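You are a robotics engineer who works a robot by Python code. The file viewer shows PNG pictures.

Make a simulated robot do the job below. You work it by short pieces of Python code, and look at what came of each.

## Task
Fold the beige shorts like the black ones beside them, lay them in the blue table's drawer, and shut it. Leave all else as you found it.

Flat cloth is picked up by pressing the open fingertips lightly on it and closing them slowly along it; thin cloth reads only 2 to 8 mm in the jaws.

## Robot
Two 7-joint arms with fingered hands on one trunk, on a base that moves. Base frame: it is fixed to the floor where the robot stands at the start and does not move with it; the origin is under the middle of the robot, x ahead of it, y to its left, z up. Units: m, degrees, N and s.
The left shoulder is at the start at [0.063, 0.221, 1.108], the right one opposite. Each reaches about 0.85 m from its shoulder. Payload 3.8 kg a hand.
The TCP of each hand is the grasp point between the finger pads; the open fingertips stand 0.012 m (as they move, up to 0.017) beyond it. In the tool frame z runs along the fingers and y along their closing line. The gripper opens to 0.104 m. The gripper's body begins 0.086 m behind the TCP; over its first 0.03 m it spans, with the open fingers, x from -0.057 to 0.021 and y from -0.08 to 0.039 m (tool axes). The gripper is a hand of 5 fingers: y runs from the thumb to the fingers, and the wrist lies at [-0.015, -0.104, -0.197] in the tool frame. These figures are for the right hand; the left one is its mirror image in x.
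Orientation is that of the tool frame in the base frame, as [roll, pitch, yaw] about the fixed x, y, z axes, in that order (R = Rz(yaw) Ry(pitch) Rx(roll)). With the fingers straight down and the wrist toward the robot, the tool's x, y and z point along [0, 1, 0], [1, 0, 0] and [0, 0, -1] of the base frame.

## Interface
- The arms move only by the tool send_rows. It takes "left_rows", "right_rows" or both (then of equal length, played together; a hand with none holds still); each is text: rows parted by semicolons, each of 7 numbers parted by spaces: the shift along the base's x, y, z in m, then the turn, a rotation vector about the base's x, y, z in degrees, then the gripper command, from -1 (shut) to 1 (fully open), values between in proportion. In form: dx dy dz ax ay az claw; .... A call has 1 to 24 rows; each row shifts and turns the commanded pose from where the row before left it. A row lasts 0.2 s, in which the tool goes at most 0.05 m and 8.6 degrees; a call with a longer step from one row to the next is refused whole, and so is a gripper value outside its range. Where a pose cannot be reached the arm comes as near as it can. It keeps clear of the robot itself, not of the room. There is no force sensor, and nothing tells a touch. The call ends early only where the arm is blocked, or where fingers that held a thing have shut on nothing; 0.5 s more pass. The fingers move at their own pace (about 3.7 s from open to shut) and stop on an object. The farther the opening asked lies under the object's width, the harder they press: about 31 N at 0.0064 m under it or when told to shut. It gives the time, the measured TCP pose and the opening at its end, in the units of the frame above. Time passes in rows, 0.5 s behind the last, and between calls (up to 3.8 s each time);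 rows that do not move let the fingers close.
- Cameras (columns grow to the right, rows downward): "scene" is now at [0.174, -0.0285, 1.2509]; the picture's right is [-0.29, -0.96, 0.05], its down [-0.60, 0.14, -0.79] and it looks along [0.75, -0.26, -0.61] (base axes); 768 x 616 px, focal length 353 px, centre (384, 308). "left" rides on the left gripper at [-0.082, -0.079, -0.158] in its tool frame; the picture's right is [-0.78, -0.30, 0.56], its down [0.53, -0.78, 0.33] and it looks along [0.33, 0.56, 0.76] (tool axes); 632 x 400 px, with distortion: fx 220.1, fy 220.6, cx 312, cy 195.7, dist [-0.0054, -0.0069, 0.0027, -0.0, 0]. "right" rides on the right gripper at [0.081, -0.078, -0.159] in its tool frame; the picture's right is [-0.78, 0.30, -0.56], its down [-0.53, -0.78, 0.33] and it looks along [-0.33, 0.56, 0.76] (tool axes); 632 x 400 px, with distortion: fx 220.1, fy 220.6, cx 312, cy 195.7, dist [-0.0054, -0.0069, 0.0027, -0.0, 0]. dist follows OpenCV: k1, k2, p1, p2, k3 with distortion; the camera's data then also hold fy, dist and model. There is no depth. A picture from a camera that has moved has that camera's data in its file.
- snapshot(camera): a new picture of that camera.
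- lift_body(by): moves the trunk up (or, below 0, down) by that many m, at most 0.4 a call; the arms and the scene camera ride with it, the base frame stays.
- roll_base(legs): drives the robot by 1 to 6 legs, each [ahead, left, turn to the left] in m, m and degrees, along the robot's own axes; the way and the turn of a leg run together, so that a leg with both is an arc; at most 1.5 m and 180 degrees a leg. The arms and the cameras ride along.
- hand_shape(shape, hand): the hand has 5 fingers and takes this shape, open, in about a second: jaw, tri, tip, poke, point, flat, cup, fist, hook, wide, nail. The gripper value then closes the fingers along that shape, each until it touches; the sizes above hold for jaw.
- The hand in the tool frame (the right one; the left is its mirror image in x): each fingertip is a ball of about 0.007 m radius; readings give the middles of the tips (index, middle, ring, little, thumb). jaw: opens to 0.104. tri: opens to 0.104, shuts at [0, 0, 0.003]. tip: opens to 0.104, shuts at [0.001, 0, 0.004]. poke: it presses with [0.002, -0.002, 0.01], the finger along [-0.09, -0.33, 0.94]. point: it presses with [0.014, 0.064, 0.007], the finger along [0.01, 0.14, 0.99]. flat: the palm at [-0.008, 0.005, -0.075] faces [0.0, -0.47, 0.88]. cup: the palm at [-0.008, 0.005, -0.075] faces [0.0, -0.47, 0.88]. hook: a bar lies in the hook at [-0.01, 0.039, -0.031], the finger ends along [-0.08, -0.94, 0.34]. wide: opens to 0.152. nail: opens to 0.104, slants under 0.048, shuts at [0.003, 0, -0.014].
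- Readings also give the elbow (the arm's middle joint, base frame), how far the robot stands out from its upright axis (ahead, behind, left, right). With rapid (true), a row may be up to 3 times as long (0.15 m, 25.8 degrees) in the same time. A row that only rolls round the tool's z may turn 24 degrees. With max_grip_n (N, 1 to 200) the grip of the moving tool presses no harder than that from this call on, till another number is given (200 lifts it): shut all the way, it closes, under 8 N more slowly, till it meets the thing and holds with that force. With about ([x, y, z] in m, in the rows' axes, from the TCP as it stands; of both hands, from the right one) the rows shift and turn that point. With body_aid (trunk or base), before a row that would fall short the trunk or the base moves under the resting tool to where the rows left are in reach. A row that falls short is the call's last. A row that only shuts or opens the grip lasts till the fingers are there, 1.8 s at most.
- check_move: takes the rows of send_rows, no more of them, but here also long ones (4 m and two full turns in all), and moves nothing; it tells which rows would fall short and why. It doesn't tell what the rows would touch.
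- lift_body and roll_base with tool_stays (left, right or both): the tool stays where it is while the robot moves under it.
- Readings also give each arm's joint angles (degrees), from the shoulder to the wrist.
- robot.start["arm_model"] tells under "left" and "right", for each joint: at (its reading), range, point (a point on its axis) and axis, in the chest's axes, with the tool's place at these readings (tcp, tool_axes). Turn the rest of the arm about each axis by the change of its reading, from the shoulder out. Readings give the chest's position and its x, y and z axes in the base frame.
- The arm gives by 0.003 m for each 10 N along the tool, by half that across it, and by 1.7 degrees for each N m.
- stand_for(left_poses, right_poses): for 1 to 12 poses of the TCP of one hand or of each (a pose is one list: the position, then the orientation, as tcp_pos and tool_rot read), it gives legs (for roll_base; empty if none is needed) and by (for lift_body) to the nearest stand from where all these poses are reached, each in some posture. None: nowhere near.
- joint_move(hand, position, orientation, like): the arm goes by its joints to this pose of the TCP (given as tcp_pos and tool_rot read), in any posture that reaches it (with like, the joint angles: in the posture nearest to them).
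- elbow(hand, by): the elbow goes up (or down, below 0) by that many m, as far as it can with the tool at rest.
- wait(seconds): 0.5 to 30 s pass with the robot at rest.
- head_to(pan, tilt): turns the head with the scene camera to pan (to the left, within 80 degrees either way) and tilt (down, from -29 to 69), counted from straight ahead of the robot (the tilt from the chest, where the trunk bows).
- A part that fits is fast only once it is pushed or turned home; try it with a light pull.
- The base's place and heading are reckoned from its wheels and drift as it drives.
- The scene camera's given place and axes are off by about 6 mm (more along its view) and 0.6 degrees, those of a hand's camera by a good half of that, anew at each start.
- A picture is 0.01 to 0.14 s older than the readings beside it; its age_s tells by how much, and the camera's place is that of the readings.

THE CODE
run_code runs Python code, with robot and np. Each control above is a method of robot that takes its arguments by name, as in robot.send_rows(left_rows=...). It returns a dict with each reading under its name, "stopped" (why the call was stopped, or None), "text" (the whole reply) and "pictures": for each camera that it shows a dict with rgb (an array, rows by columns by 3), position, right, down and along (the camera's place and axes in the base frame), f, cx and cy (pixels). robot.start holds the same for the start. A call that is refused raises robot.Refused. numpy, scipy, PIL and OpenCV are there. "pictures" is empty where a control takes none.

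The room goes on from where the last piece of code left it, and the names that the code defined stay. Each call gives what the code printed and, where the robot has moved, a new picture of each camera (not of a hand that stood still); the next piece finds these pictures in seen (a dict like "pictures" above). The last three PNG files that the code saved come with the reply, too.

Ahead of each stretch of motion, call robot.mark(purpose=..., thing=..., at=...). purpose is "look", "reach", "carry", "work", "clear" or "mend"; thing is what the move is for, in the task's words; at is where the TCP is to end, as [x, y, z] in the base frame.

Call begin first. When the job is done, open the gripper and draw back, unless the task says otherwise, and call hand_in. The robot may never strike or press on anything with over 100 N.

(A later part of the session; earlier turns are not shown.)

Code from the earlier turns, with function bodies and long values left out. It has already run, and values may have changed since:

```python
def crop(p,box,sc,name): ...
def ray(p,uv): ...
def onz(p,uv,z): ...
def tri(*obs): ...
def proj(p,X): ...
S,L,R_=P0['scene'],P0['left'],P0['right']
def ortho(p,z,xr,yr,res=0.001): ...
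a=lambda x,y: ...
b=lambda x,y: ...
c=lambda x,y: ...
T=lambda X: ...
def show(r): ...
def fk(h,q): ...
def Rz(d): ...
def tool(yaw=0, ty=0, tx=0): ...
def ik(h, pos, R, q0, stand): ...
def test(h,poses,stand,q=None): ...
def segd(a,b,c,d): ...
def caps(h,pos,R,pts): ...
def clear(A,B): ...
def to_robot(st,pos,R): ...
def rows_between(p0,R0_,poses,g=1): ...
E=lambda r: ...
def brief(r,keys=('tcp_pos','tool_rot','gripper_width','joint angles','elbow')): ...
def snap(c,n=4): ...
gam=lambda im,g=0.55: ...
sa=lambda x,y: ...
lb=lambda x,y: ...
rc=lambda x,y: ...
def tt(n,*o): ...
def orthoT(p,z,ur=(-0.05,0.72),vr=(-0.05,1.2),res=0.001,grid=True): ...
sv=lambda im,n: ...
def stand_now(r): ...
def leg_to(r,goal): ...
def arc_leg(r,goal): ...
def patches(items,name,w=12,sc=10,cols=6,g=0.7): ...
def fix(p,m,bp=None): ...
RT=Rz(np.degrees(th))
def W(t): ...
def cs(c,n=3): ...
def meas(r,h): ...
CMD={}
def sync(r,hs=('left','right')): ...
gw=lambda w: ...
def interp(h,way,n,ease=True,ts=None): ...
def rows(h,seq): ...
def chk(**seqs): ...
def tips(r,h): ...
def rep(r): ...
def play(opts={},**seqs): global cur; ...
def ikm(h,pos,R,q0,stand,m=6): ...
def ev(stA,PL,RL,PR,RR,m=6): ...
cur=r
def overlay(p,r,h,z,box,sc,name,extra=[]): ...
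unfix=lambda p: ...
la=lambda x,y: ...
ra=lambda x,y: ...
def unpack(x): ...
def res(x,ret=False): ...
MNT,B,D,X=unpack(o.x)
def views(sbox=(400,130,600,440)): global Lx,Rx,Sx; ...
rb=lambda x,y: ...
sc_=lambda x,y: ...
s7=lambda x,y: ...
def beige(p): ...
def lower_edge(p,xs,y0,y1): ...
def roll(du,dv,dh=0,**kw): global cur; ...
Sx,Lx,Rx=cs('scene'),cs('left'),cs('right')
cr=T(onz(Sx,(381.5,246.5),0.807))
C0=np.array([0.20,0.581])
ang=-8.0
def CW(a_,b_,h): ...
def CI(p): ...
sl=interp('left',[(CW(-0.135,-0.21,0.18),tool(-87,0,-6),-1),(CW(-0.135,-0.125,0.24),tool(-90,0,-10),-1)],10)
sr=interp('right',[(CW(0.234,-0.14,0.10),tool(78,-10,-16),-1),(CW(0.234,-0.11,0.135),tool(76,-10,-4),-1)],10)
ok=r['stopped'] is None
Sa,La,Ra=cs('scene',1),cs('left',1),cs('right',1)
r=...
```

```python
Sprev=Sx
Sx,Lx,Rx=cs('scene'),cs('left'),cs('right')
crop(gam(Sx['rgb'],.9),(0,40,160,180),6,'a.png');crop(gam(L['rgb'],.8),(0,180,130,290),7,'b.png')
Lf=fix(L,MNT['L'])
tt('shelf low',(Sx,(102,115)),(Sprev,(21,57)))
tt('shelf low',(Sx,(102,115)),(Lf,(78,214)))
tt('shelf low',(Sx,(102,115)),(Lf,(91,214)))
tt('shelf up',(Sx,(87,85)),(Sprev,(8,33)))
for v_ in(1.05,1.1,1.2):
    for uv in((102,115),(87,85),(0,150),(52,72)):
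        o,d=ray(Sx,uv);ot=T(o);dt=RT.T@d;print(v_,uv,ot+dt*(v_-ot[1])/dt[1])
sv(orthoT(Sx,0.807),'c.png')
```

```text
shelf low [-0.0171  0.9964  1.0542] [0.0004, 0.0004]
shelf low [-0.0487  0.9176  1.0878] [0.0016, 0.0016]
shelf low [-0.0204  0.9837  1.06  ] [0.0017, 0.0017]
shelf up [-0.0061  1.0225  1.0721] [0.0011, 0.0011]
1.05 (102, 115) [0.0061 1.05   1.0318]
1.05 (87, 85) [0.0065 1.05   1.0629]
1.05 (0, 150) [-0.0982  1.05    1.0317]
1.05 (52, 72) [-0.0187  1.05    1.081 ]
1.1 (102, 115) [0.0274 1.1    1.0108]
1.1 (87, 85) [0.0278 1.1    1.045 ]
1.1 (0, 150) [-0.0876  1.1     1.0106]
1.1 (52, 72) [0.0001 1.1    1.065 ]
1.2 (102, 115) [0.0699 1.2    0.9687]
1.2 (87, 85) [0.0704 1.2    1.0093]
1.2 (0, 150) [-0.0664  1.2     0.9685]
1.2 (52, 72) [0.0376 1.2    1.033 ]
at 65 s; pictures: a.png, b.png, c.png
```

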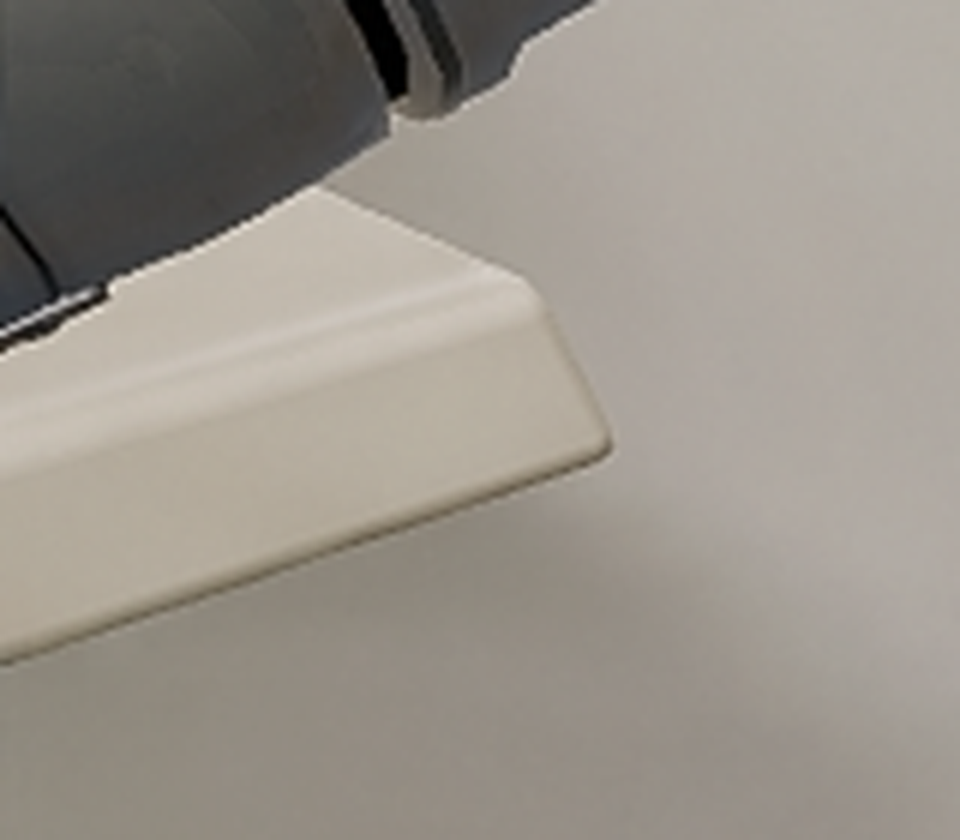

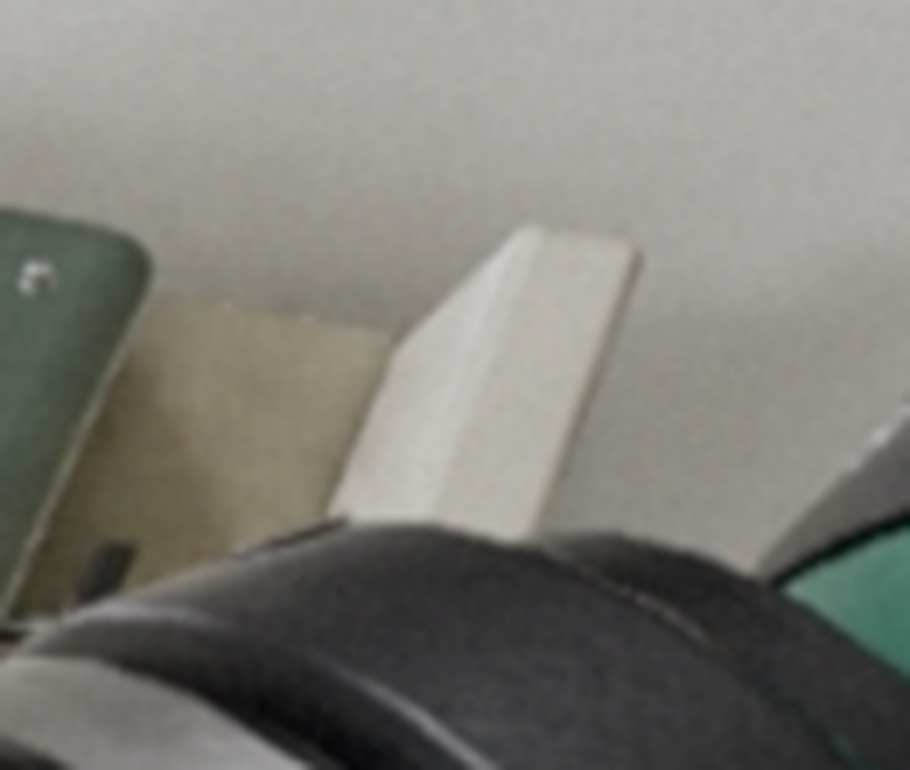

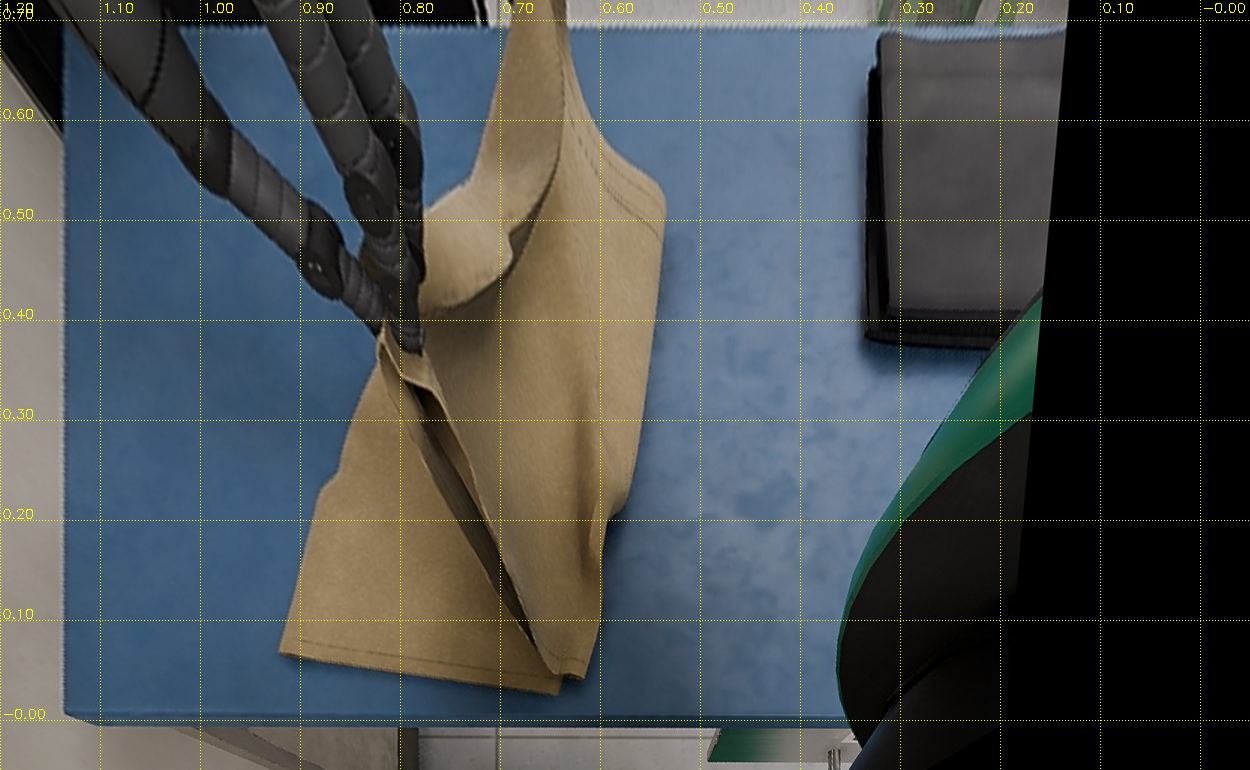

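```python
print('waistL',T(onz(Rx,(290,208),0.815)),T(onz(Rx,(270,196),0.808)),'notchL',T(onz(Rx,(134,32),0.807)))
print('hemLo',T(onz(Sx,(262,269),0.81)),'hemLi',T(onz(Sx,(394,371),0.807)))
def shelf_d(P):
    lo=np.array([-1.2,0.985,1.05]);hi=np.array([-0.01,1.3,1.5]);return np.linalg.norm(np.maximum(0,np.maximum(lo-P,P-hi)),axis=-1)
def armclear(h,pos,R,pts):
    t=np.linspace(0,1,12)[:,None]
    return min(shelf_d(a_+(b_-a_)*t).min()-r_ for a_,b_,r_ in caps(h,pos,R,pts))
def worst_elbow(sh,wr):
    d=np.linalg.norm(wr-sh);n=(wr-sh)/d;l1,l2=0.293,0.329
    x=(l1*l1-l2*l2+d*d)/(2*d);rr=np.sqrt(max(l1*l1-x*x,0))+0.01
    e=np.array([0,1.,0])-n[1]*n;e/=np.linalg.norm(e);return sh+n*x+e*rr
sync(cur)
CMD['left']=(CMD['left'][0]+[0,0,0.002],CMD['left'][1],-1);CMD['right']=(CMD['right'][0],CMD['right'][1],-1)
sl=interp('left',[(CW(-0.14,0.19,0.17),tool(-92,5,8),-1),(CW(-0.15,0.265,0.075),tool(-94,10,20),-1)],11)
sr=interp('right',[(CW(0.236,0.14,0.10),tool(77,-16,3),-1),(CW(0.236,0.17,0.06),tool(78,-20,10),-1)],11)
chk(left=sl,right=sr)
st=tuple(stand_now(cur));q=np.array(cur['left_joint angles'])
for p,R,g in sl[1::2]+sl[-1:]+[(CW(-0.152,0.29,0.03),tool(-94,10,24),-1)]:
    q,e,ea,pts=ik('left',p,R,q,st);print(p,'%.3f'%e,pts[3].round(2),pts[5].round(2),'clear %.3f'%armclear('left',p,R,pts),worst_elbow(pts[1],pts[5]).round(3))
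```

```text
waistL [0.5165 0.727  0.815 ] [0.4798 0.7353 0.808 ] notchL [0.2462 0.8632 0.807 ]
hemLo [0.066 0.917 0.81 ] hemLi [0.0259 0.6419 0.807 ]
left 11 max step 0.029 4.1
right 11 max step 0.012 2.0
every row is in reach
left fingertips at the last pose, as now bent (base frame): [[0.899, 0.279, 0.867], [0.918, 0.278, 0.875], [0.932, 0.276, 0.88], [0.942, 0.266, 0.894], [0.906, 0.286, 0.876]]
right fingertips at the last pose, as now bent (base frame): [[1.226, 0.052, 0.856], [1.238, 0.045, 0.863], [1.25, 0.035, 0.873], [1.261, 0.034, 0.889], [1.224, 0.04, 0.861]]
[0.0839 0.7121 1.0271] 0.000 [-0.23  0.8   1.16] [0.1  0.83 1.21] clear 0.110 [-0.229  0.811  1.152]
[0.0865 0.7526 1.0017] 0.000 [-0.23  0.81  1.15] [0.09 0.85 1.2 ] clear 0.096 [-0.233  0.816  1.147]
[0.0879 0.7963 0.9659] 0.000 [-0.24  0.82  1.15] [0.09 0.87 1.18] clear 0.080 [-0.241  0.828  1.136]
[0.0882 0.8321 0.9261] 0.000 [-0.25  0.83  1.13] [0.08 0.88 1.14] clear 0.063 [-0.252  0.841  1.122]
[0.0883 0.8556 0.8925] 0.000 [-0.26  0.84  1.12] [0.07 0.89 1.11] clear 0.053 [-0.259  0.849  1.11 ]
[0.0883 0.8643 0.878 ] 0.000 [-0.26  0.84  1.12] [0.07 0.9  1.1 ] clear 0.050 [-0.262  0.852  1.105]
[0.0898 0.8893 0.833 ] 0.000 [-0.25  0.84  1.1 ] [0.07 0.91 1.05] clear 0.043 [-0.258  0.846  1.088]
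at 65 s; pictures: scene
```

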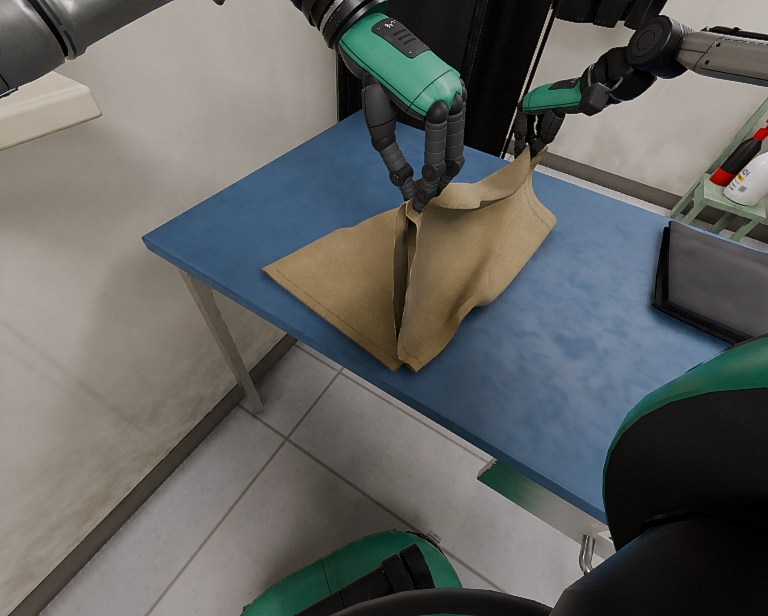

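```python
robot.mark(purpose="work",thing="beige shorts",at=W(CW(-0.152,0.29,0.03)).round(3).tolist())
r=play(left=sl,right=sr)
Sx,Lx,Rx=cs('scene'),cs('left'),cs('right')
crop(gam(Sx['rgb'],.8),(220,120,600,400),3.6,'a.png');sv(orthoT(Sx,0.81,(-0.05,0.62),(0.4,1.1),0.0006),'b.png')
```

```text
t 68.0 stopped None stand [-0.312  0.455 56.   ] chest z 1.1165
left [0.0879 0.8639 0.8763] err mm [-0.4 -0.4 -1.7] rot [-0.  -0.2 -0.1] w 0.0008 elbow [-0.259  0.841  1.112] [101.6, -4.3, -95.0, 47.4, 112.8, -80.0, -102.1]
right [0.4571 0.7156 0.8637] err mm [-0.3 -0.9  0.7] rot [ 0.2 -0.   0.2] w 0.0 elbow [0.181 0.431 1.19 ] [-49.6, 133.4, 24.8, 64.3, 121.9, -32.1, -24.8]
at 68 s; pictures: scene, right, left, a.png, b.png
```

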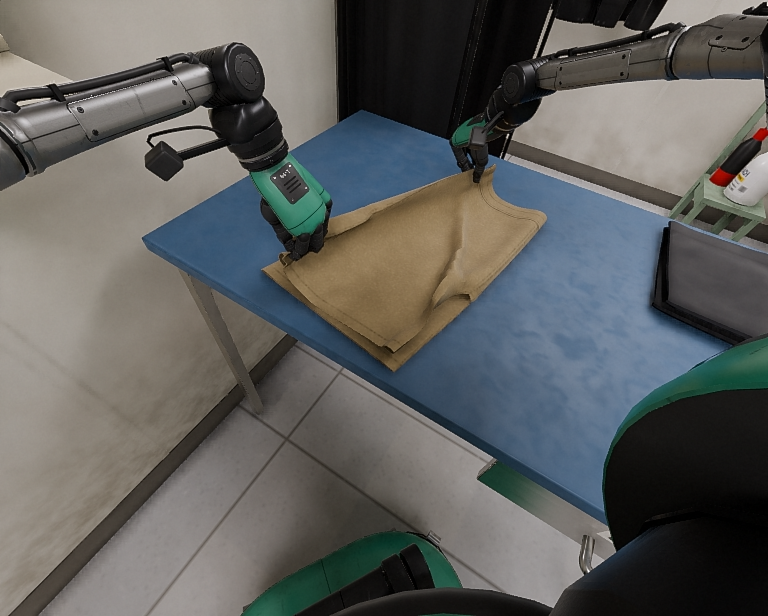

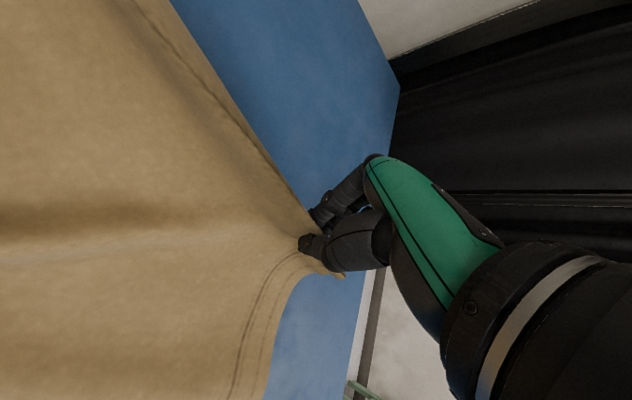

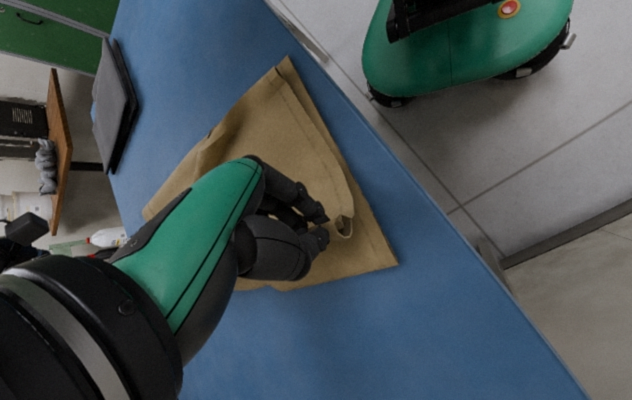

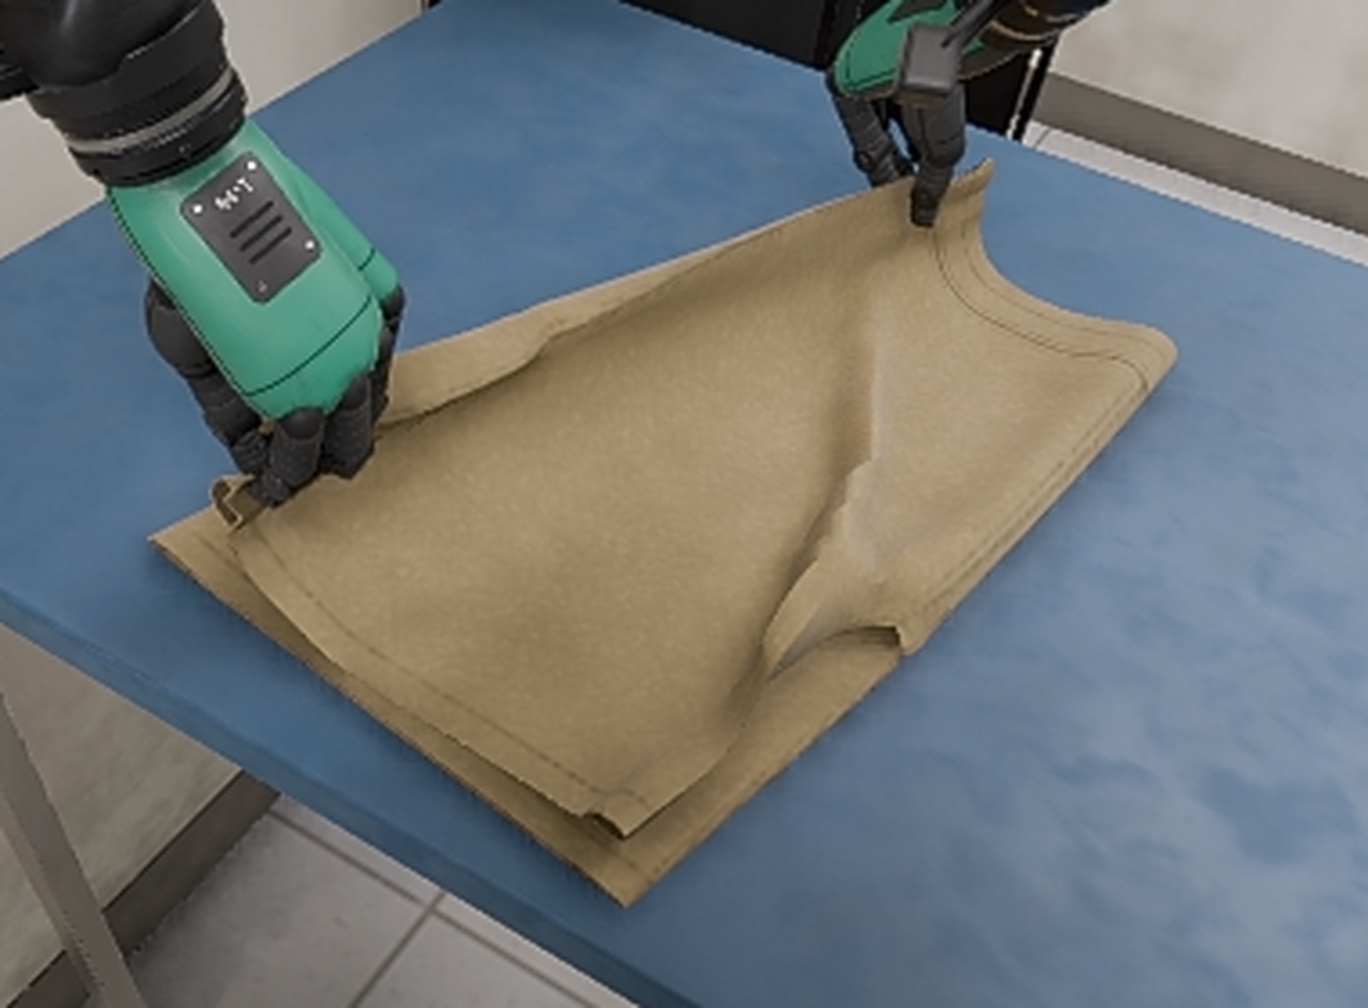

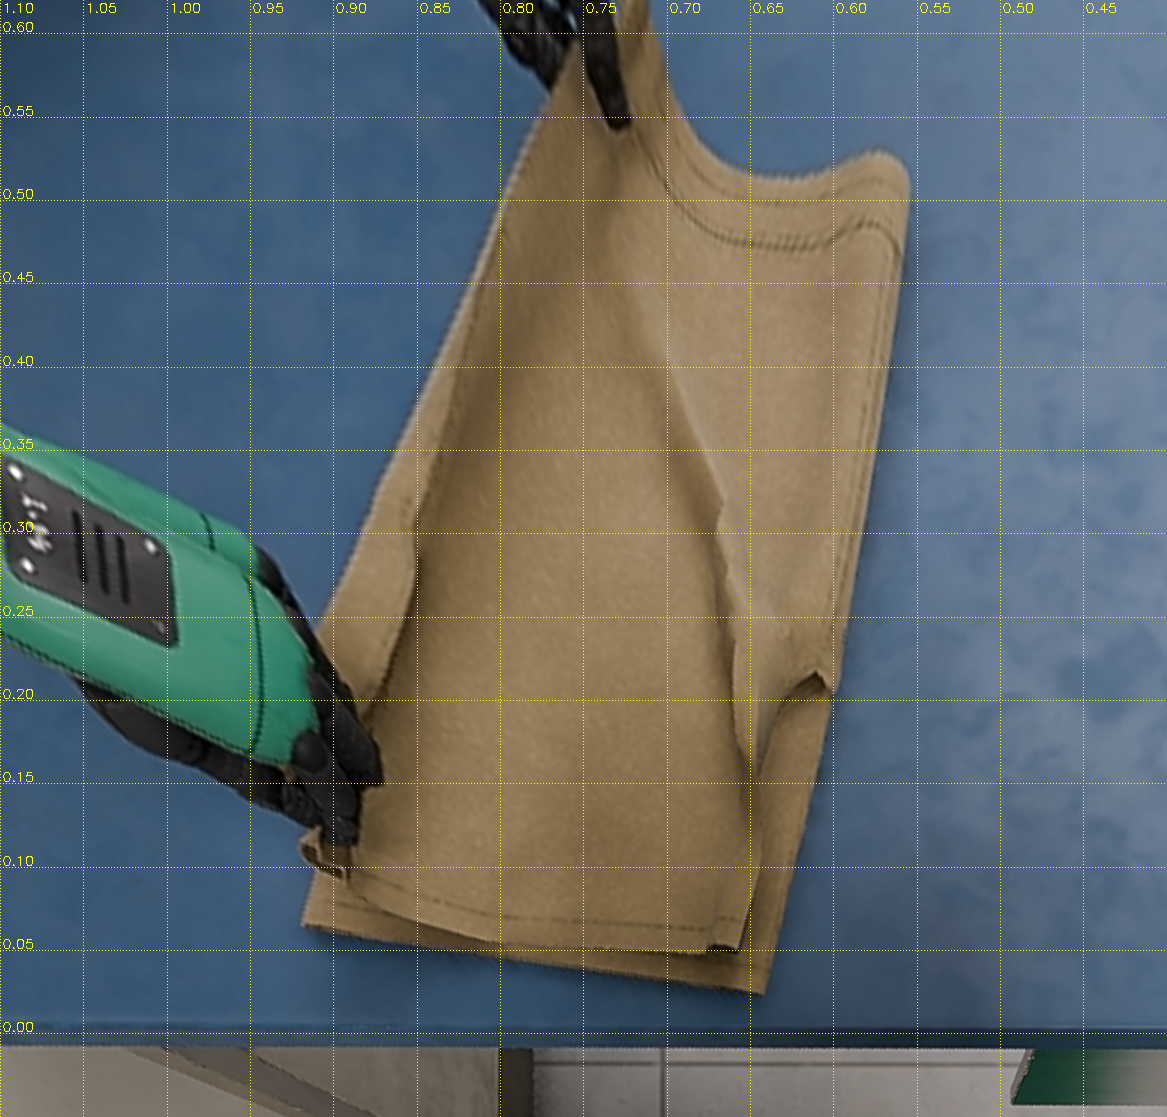

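```python
sl=interp('left',[(CW(-0.166,0.288,0.032),tool(-94,8,22),-1)],5)
sr=interp('right',[(CW(0.234,0.185,0.03),tool(78,-20,14),-1)],5)
chk(left=sl,right=sr)
r=play(left=sl,right=sr)
Sx,Lx,Rx=cs('scene'),cs('left'),cs('right')
crop(gam(Sx['rgb'],.8),(220,120,600,400),3.6,'a.png');crop(gam(Lx['rgb'],.7),(200,120,440,320),5,'b.png')
```

```text
left 5 max step 0.013 0.7
right 5 max step 0.009 1.0
every row is in reach
left fingertips at the last pose, as now bent (base frame): [[0.893, 0.306, 0.824], [0.912, 0.306, 0.832], [0.927, 0.302, 0.835], [0.937, 0.292, 0.849], [0.899, 0.313, 0.834]]
right fingertips at the last pose, as now bent (base frame): [[1.23, 0.066, 0.826], [1.242, 0.059, 0.833], [1.254, 0.05, 0.843], [1.265, 0.049, 0.859], [1.228, 0.054, 0.833]]
t 69.7 stopped None stand [-0.312  0.455 56.   ] chest z 1.1155
left [0.0762 0.8877 0.8327] err mm [ 0.5 -1.6 -2.3] rot [-0.2  0.  -0. ] w 0.0006 elbow [-0.259  0.84   1.087] [96.9, -4.4, -94.7, 44.0, 107.3, -79.9, -104.8]
right [0.4563 0.7316 0.8329] err mm [-1.2 -0.  -0.1] rot [-0.1  0.1  0.1] w 0.0 elbow [0.179 0.468 1.167] [-58.2, 139.2, 27.6, 55.7, 124.3, -34.9, -24.3]
at 70 s; pictures: scene, right, left, a.png, b.png
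```

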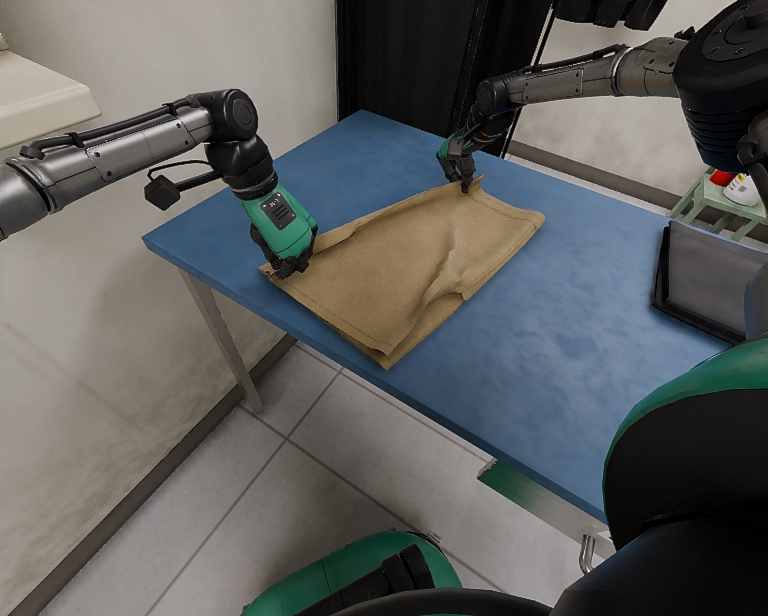

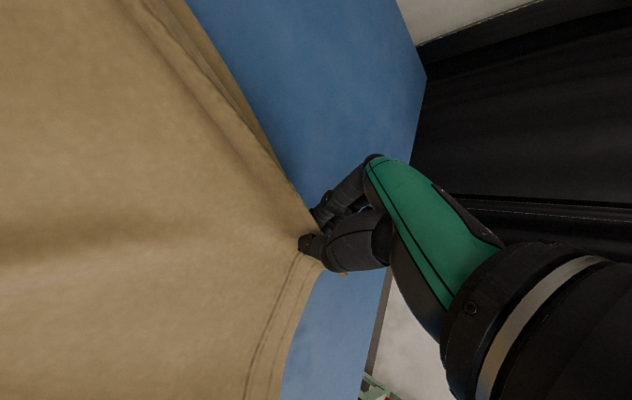

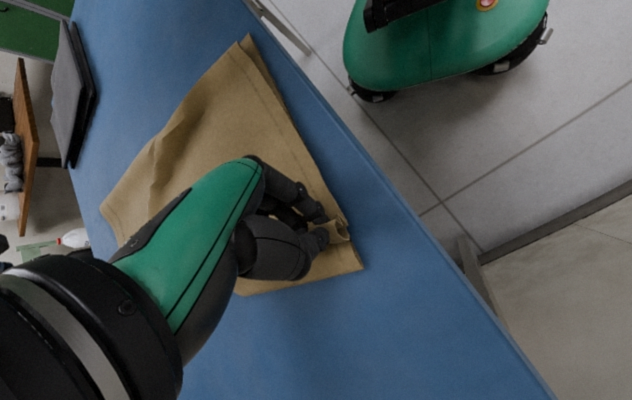

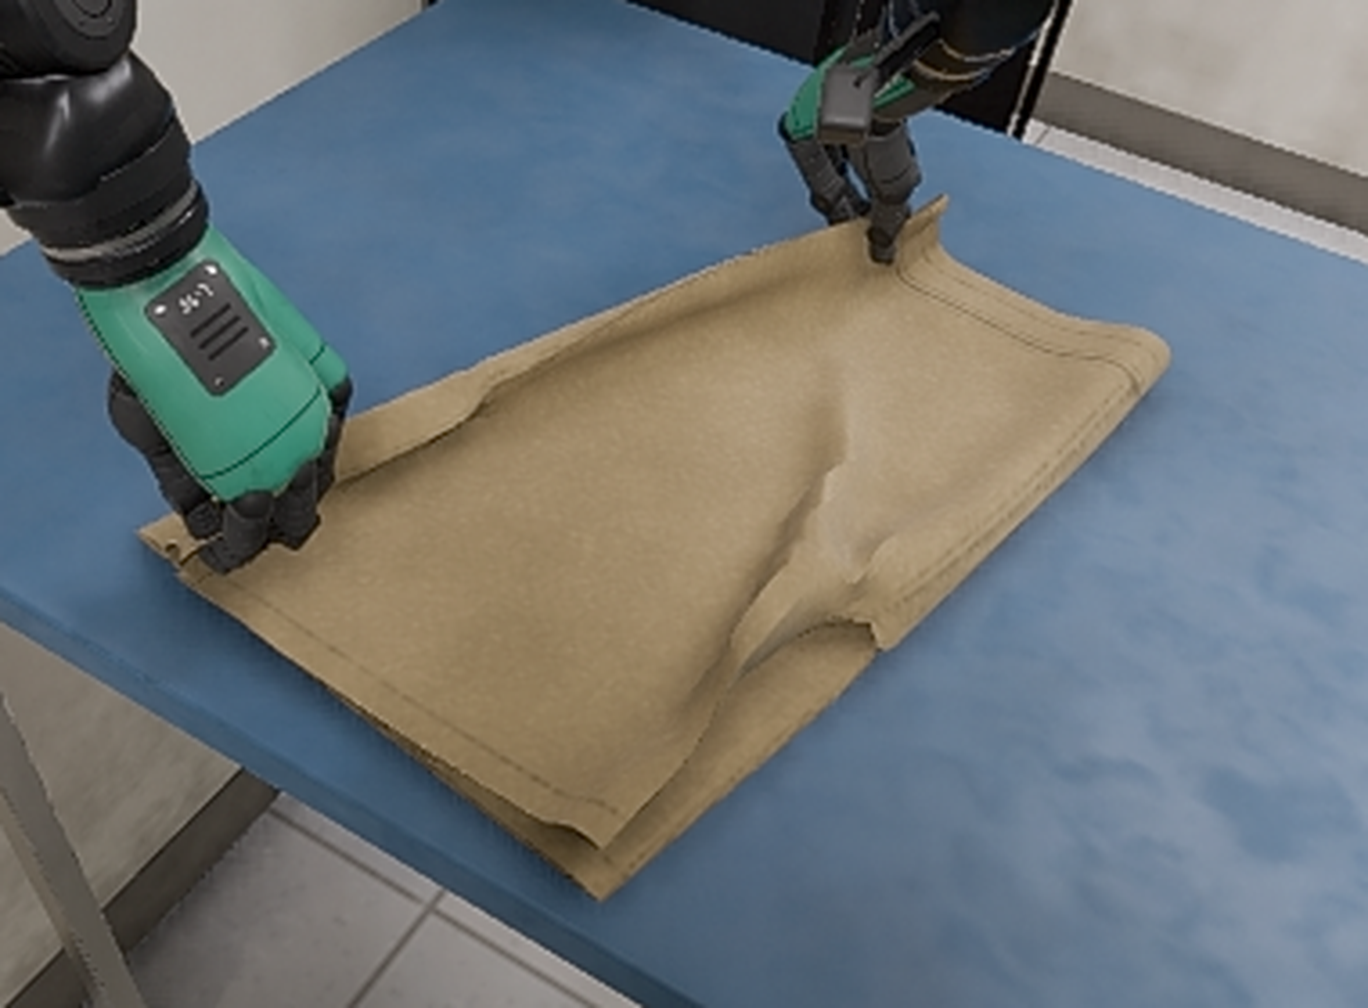

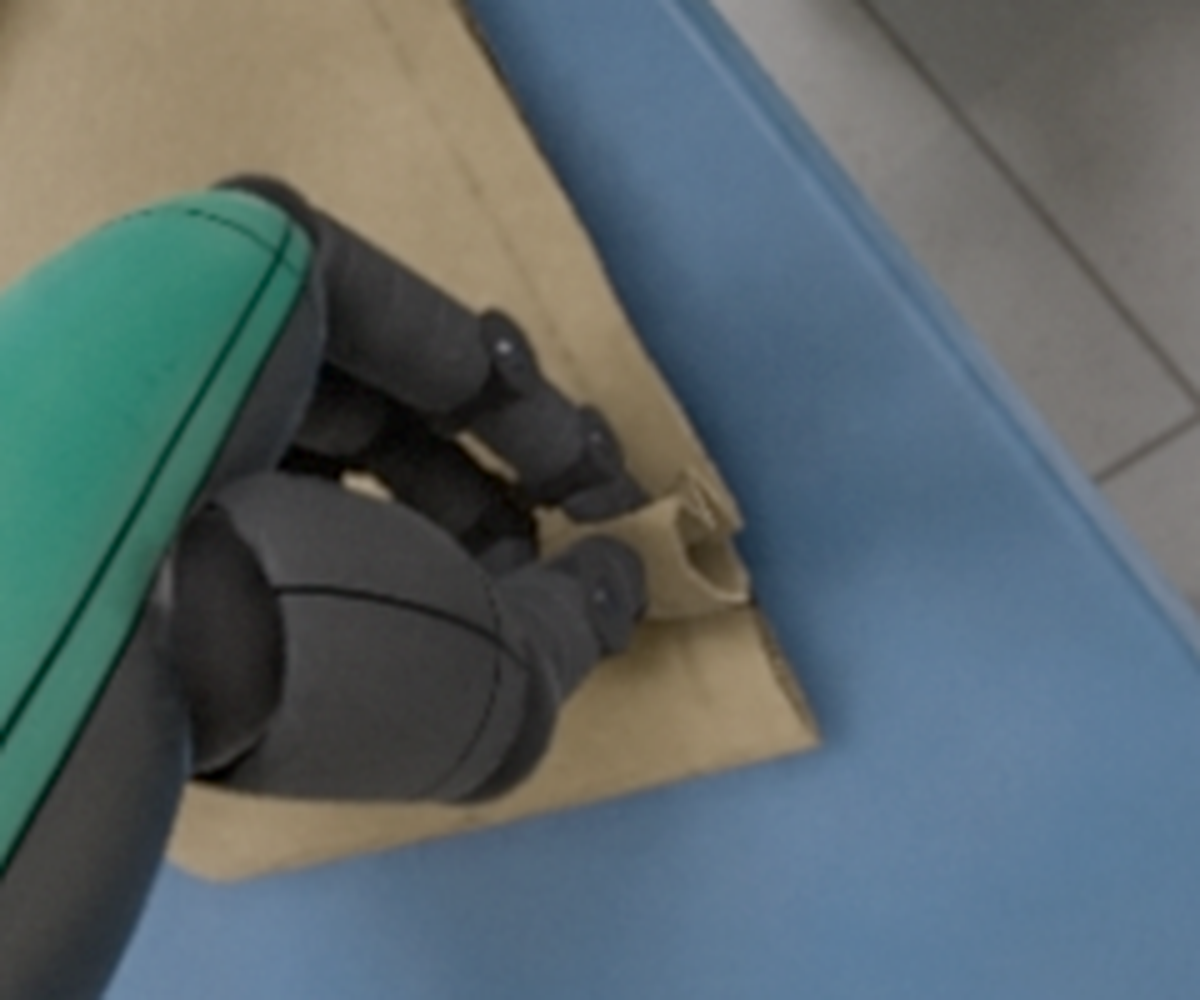

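```python
g4=gw(0.04)
sl=interp('left',[([0.078,0.905,0.842],tool(-94,8,28),gw(0.03)),([0.083,0.935,0.849],tool(-94,8,36),g4),([0.09,0.945,0.885],tool(-94,8,40),g4)],12,ease=False,ts=[0.45,0.75,1])
sr=interp('right',[([0.459,0.748,0.838],tool(78,-18,3),gw(0.03)),([0.463,0.778,0.842],tool(78,-16,-8),g4),([0.455,0.785,0.885],tool(78,-16,-12),g4)],12,ease=False,ts=[0.45,0.75,1])
chk(left=sl,right=sr)
st=tuple(stand_now(cur));q=np.array(cur['left_joint angles'])
for p,R,g in sl[2::3]:
    q,e,ea,pts=ik('left',p,R,q,st);print(p,'%.3f'%e,pts[3].round(2),pts[5].round(2),'clear %.3f'%armclear('left',p,R,pts))
robot.mark(purpose="clear",thing="beige shorts",at=W([0.09,0.945,0.885]).round(3).tolist())
r=play(left=sl,right=sr)
Sx,Lx,Rx=cs('scene'),cs('left'),cs('right')
crop(gam(Sx['rgb'],.8),(220,120,600,400),3.6,'a.png');sv(orthoT(Sx,0.81,(-0.05,0.62),(0.4,1.1),0.0006),'b.png')
```

```text
left 12 max step 0.016 2.2
right 12 max step 0.020 3.1
every row is in reach
left fingertips at the last pose, as now bent (base frame): [[0.923, 0.36, 0.871], [0.941, 0.357, 0.881], [0.956, 0.353, 0.885], [0.965, 0.34, 0.896], [0.928, 0.362, 0.883]]
right fingertips at the last pose, as now bent (base frame): [[1.241, 0.121, 0.88], [1.254, 0.113, 0.885], [1.266, 0.102, 0.893], [1.275, 0.096, 0.909], [1.241, 0.107, 0.881]]
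[0.0765 0.8952 0.8385] 0.000 [-0.26  0.85  1.09] [0.06 0.91 1.06] clear 0.041
[0.0785 0.9087 0.8429] 0.000 [-0.26  0.85  1.1 ] [0.06 0.9  1.07] clear 0.042
[0.083 0.935 0.849] 0.000 [-0.26  0.84  1.11] [0.06 0.9  1.07] clear 0.043
[0.09  0.945 0.885] 0.000 [-0.25  0.84  1.12] [0.07 0.9  1.1 ] clear 0.046
t 73.1 stopped None stand [-0.312  0.455 56.   ] chest z 1.117
left [0.0891 0.9449 0.8841] err mm [-0.9 -0.1 -0.9] rot [-0.2 -0.1 -0. ] w 0.0395 elbow [-0.253  0.837  1.11 ] [100.7, -5.6, -92.1, 44.4, 90.2, -80.1, -99.7]
right [0.4546 0.7839 0.8849] err mm [-0.4 -1.1 -0.1] rot [-0.1  0.1 -0. ] w 0.0382 elbow [0.193 0.406 1.149] [-61.0, 124.8, 47.2, 62.8, 131.5, -21.8, -43.7]
at 73 s; pictures: scene, right, left, a.png, b.png
```

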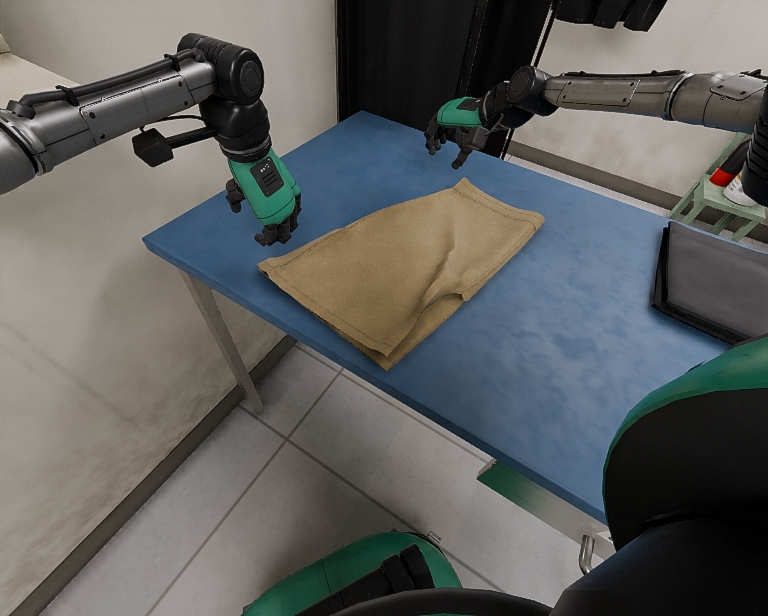

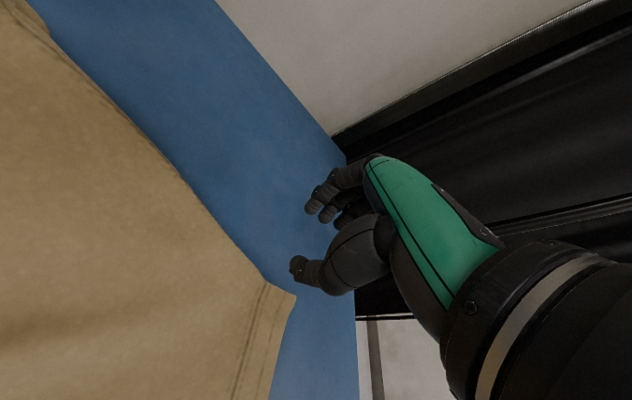

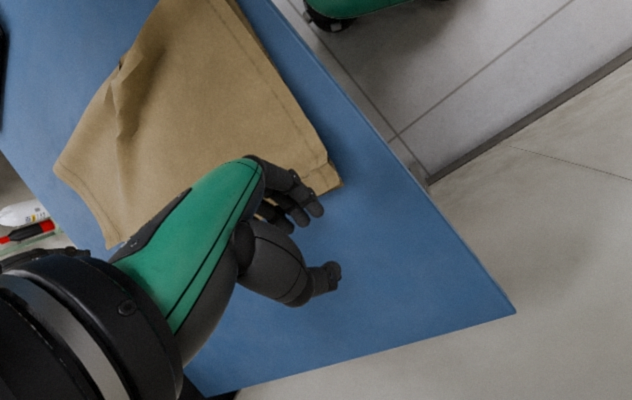

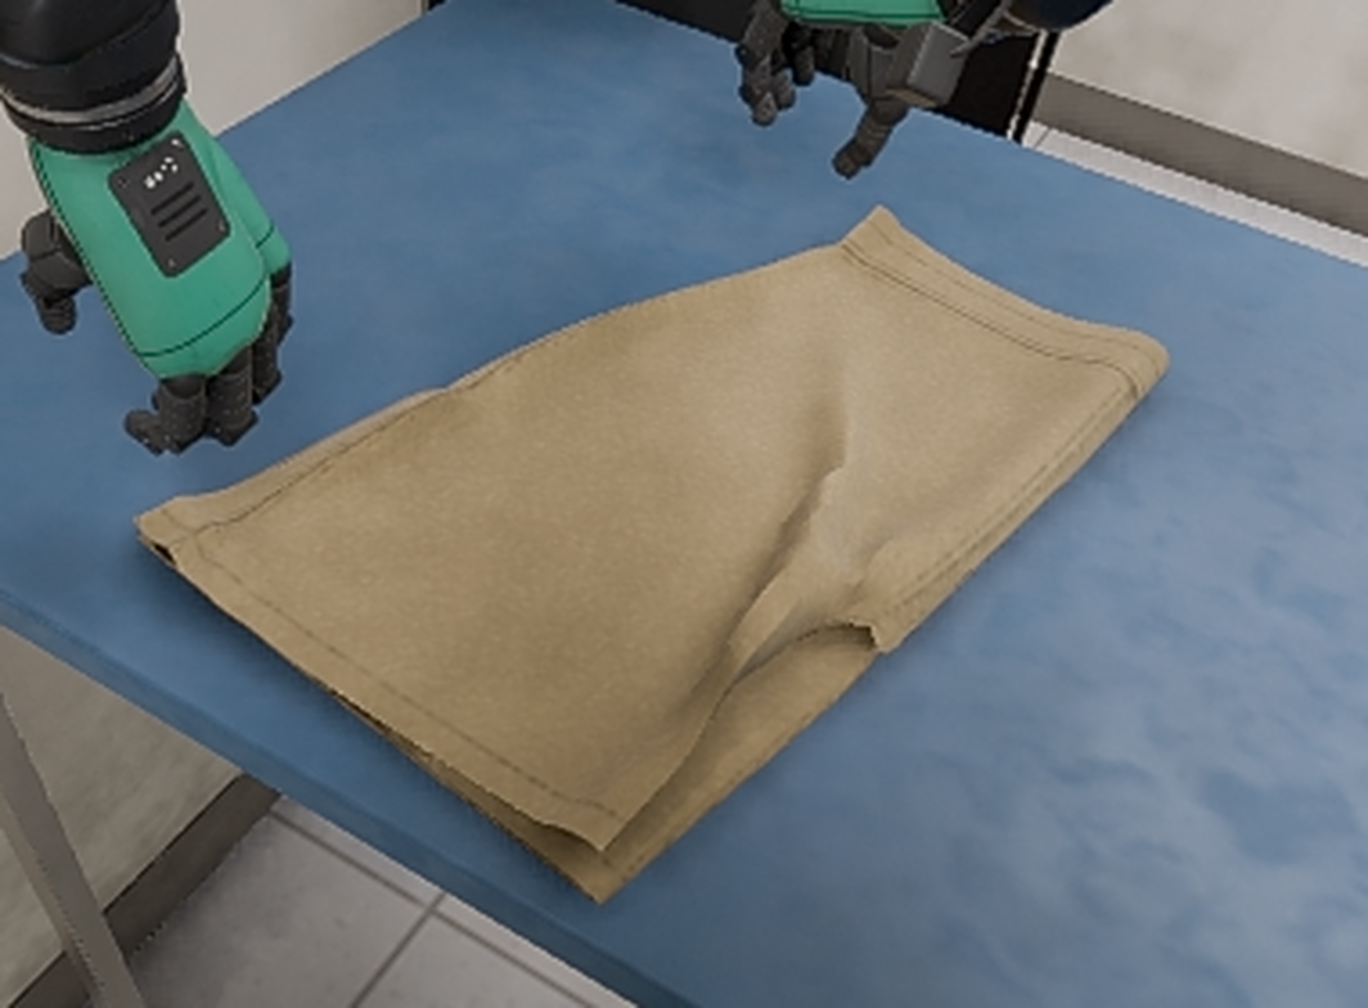

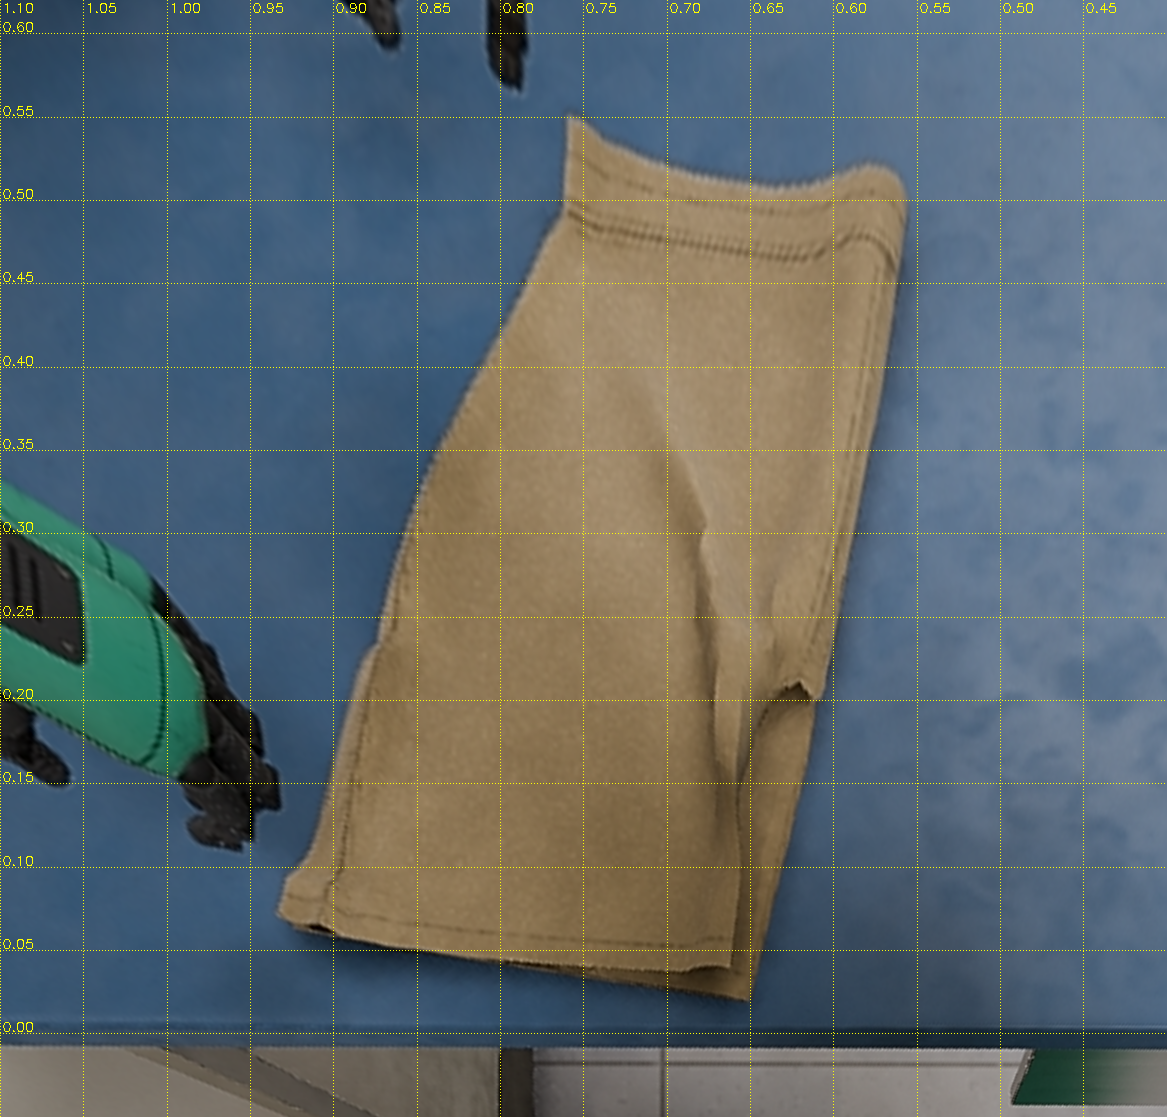

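```python
G5=gw(0.09);TIPo={'left':np.array([0.0025,0.052,0.0035]),'right':np.array([-0.0025,0.052,0.0035])}
at_tip=lambda h,p,R:np.array(p)-R@TIPo[h]
RL5=tool(-70,0,11);RR5=tool(60,0,14)
pL=np.array([0.14,0.77,0.8195]);pR=np.array([0.42,0.685,0.815])
sl=interp('left',[(at_tip('left',pL+[-0.02,0.04,0.05],tool(-78,3,22)),tool(-78,3,22),gw(0.075)),(at_tip('left',pL+[0,0,0.015],RL5),RL5,G5),(at_tip('left',pL,RL5),RL5,G5)],12,ease=False,ts=[0.5,0.83,1])
sr=interp('right',[(at_tip('right',pR+[0.01,0.03,0.055],tool(67,-6,5)),tool(67,-6,5),gw(0.075)),(at_tip('right',pR+[0,0,0.015],RR5),RR5,G5),(at_tip('right',pR,RR5),RR5,G5)],12,ease=False,ts=[0.5,0.83,1])
chk(left=sl,right=sr)
def lclear(sq,st=None,step=2):
    st=st or tuple(stand_now(cur));q=np.array(cur['left_joint angles'])
    for p,R,g in sq[step-1::step]:
        q,e,ea,pts=ik('left',p,R,q,st);print(p.round(3),'%.3f'%e,pts[3].round(2),pts[5].round(2),'clear %.3f'%armclear('left',p,R,pts),'worst',worst_elbow(pts[1],pts[5]).round(2))
lclear(sl)
```

```text
left 12 max step 0.019 3.9
right 12 max step 0.028 4.0
left hand would fall short: row 10 (row 10: joint 2 at its end (1 is at the shoulder); short by 0.013 m and 3.0 degrees; the last pose is in reach with the trunk moved by -0.05 m; with body_aid the robot looks for a place from which the rows are in reach)
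left fingertips at the last pose, as now bent (base frame): [[0.922, 0.205, 0.822], [0.939, 0.207, 0.822], [0.956, 0.208, 0.825], [0.972, 0.205, 0.838], [0.925, 0.259, 0.834]]
right fingertips at the last pose, as now bent (base frame): [[1.159, 0.015, 0.821], [1.171, 0.003, 0.821], [1.184, -0.008, 0.825], [1.198, -0.015, 0.836], [1.127, -0.027, 0.835]]
[0.095 0.911 0.89 ] 0.000 [-0.24  0.82  1.11] [0.08 0.89 1.11] clear 0.065 worst [-0.24  0.83  1.11]
[0.101 0.881 0.892] 0.000 [-0.23  0.81  1.11] [0.1  0.88 1.12] clear 0.076 worst [-0.23  0.82  1.11]
[0.107 0.855 0.892] 0.000 [-0.21  0.79  1.11] [0.11 0.88 1.11] clear 0.085 worst [-0.21  0.79  1.11]
[0.115 0.83  0.874] 0.000 [-0.2   0.77  1.1 ] [0.11 0.87 1.09] clear 0.093 worst [-0.2   0.77  1.1 ]
[0.12  0.816 0.848] 0.004 [-0.2   0.77  1.08] [0.11 0.88 1.06] clear 0.089 worst [-0.2   0.77  1.09]
[0.12  0.816 0.833] 0.004 [-0.2   0.77  1.08] [0.11 0.88 1.05] clear 0.089 worst [-0.2   0.77  1.08]
at 73 s; pictures: scene
```

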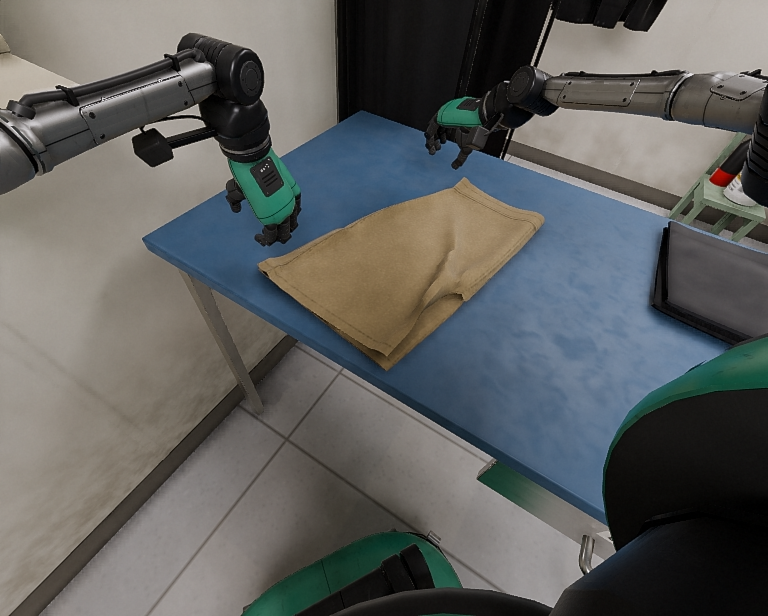

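```python
RL5=tool(-40,0,11);pL=np.array([0.135,0.775,0.8195])
sl=interp('left',[(at_tip('left',pL+[-0.02,0.04,0.05],tool(-64,3,24)),tool(-64,3,24),gw(0.075)),(at_tip('left',pL+[0,0,0.015],RL5),RL5,G5),(at_tip('left',pL,RL5),RL5,G5)],13,ease=False,ts=[0.46,0.85,1])
sr=interp('right',[(at_tip('right',pR+[0.01,0.03,0.055],tool(67,-6,5)),tool(67,-6,5),gw(0.075)),(at_tip('right',pR+[0,0,0.015],RR5),RR5,G5),(at_tip('right',pR,RR5),RR5,G5)],13,ease=False,ts=[0.46,0.85,1])
def rigid(p,f,src=(0.02,0.652),dst=(-0.04,0.43),deg=9):
    c0=np.array([*src,0]);c1=c0+(np.array([*dst,0])-c0)*f
    return Rz(deg*f)@(np.array(p)-c0)+c1
dl=[(at_tip('left',rigid(pL,f),Rz(9*f)@RL5),Rz(9*f)@RL5,G5) for f in np.linspace(0,1,9)[1:]]
dr=[(at_tip('right',rigid(pR,f),Rz(9*f)@RR5),Rz(9*f)@RR5,G5) for f in np.linspace(0,1,9)[1:]]
chk(left=sl+dl,right=sr+dr);lclear(sl+dl,step=3)
```

```text
left 21 max step 0.029 5.5
right 21 max step 0.028 4.0
every row is in reach
left fingertips at the last pose, as now bent (base frame): [[0.775, 0.022, 0.822], [0.787, 0.034, 0.822], [0.8, 0.045, 0.825], [0.814, 0.052, 0.838], [0.744, 0.065, 0.834]]
right fingertips at the last pose, as now bent (base frame): [[1.052, -0.125, 0.821], [1.066, -0.135, 0.821], [1.08, -0.144, 0.825], [1.096, -0.148, 0.836], [1.027, -0.171, 0.835]]
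[0.09  0.895 0.893] 0.000 [-0.24  0.83  1.11] [0.08 0.88 1.12] clear 0.070 worst [-0.25  0.84  1.11]
[0.091 0.855 0.894] 0.000 [-0.24  0.82  1.11] [0.09 0.87 1.12] clear 0.078 worst [-0.24  0.83  1.11]
[0.094 0.817 0.87 ] 0.000 [-0.26  0.84  1.09] [0.07 0.86 1.09] clear 0.082 worst [-0.26  0.85  1.1 ]
[0.095 0.805 0.84 ] 0.000 [-0.27  0.85  1.07] [0.05 0.86 1.05] clear 0.076 worst [-0.28  0.86  1.09]
[0.074 0.753 0.833] 0.000 [-0.29  0.87  1.06] [0.03 0.8  1.05] clear 0.063 worst [-0.29  0.88  1.09]
[0.042 0.673 0.833] 0.000 [-0.3   0.87  1.06] [-0.    0.72  1.05] clear 0.059 worst [-0.3   0.88  1.09]
[0.01  0.593 0.833] 0.000 [-0.28  0.86  1.06] [-0.04  0.64  1.05] clear 0.070 worst [-0.28  0.87  1.08]
at 73 s; pictures: scene
```

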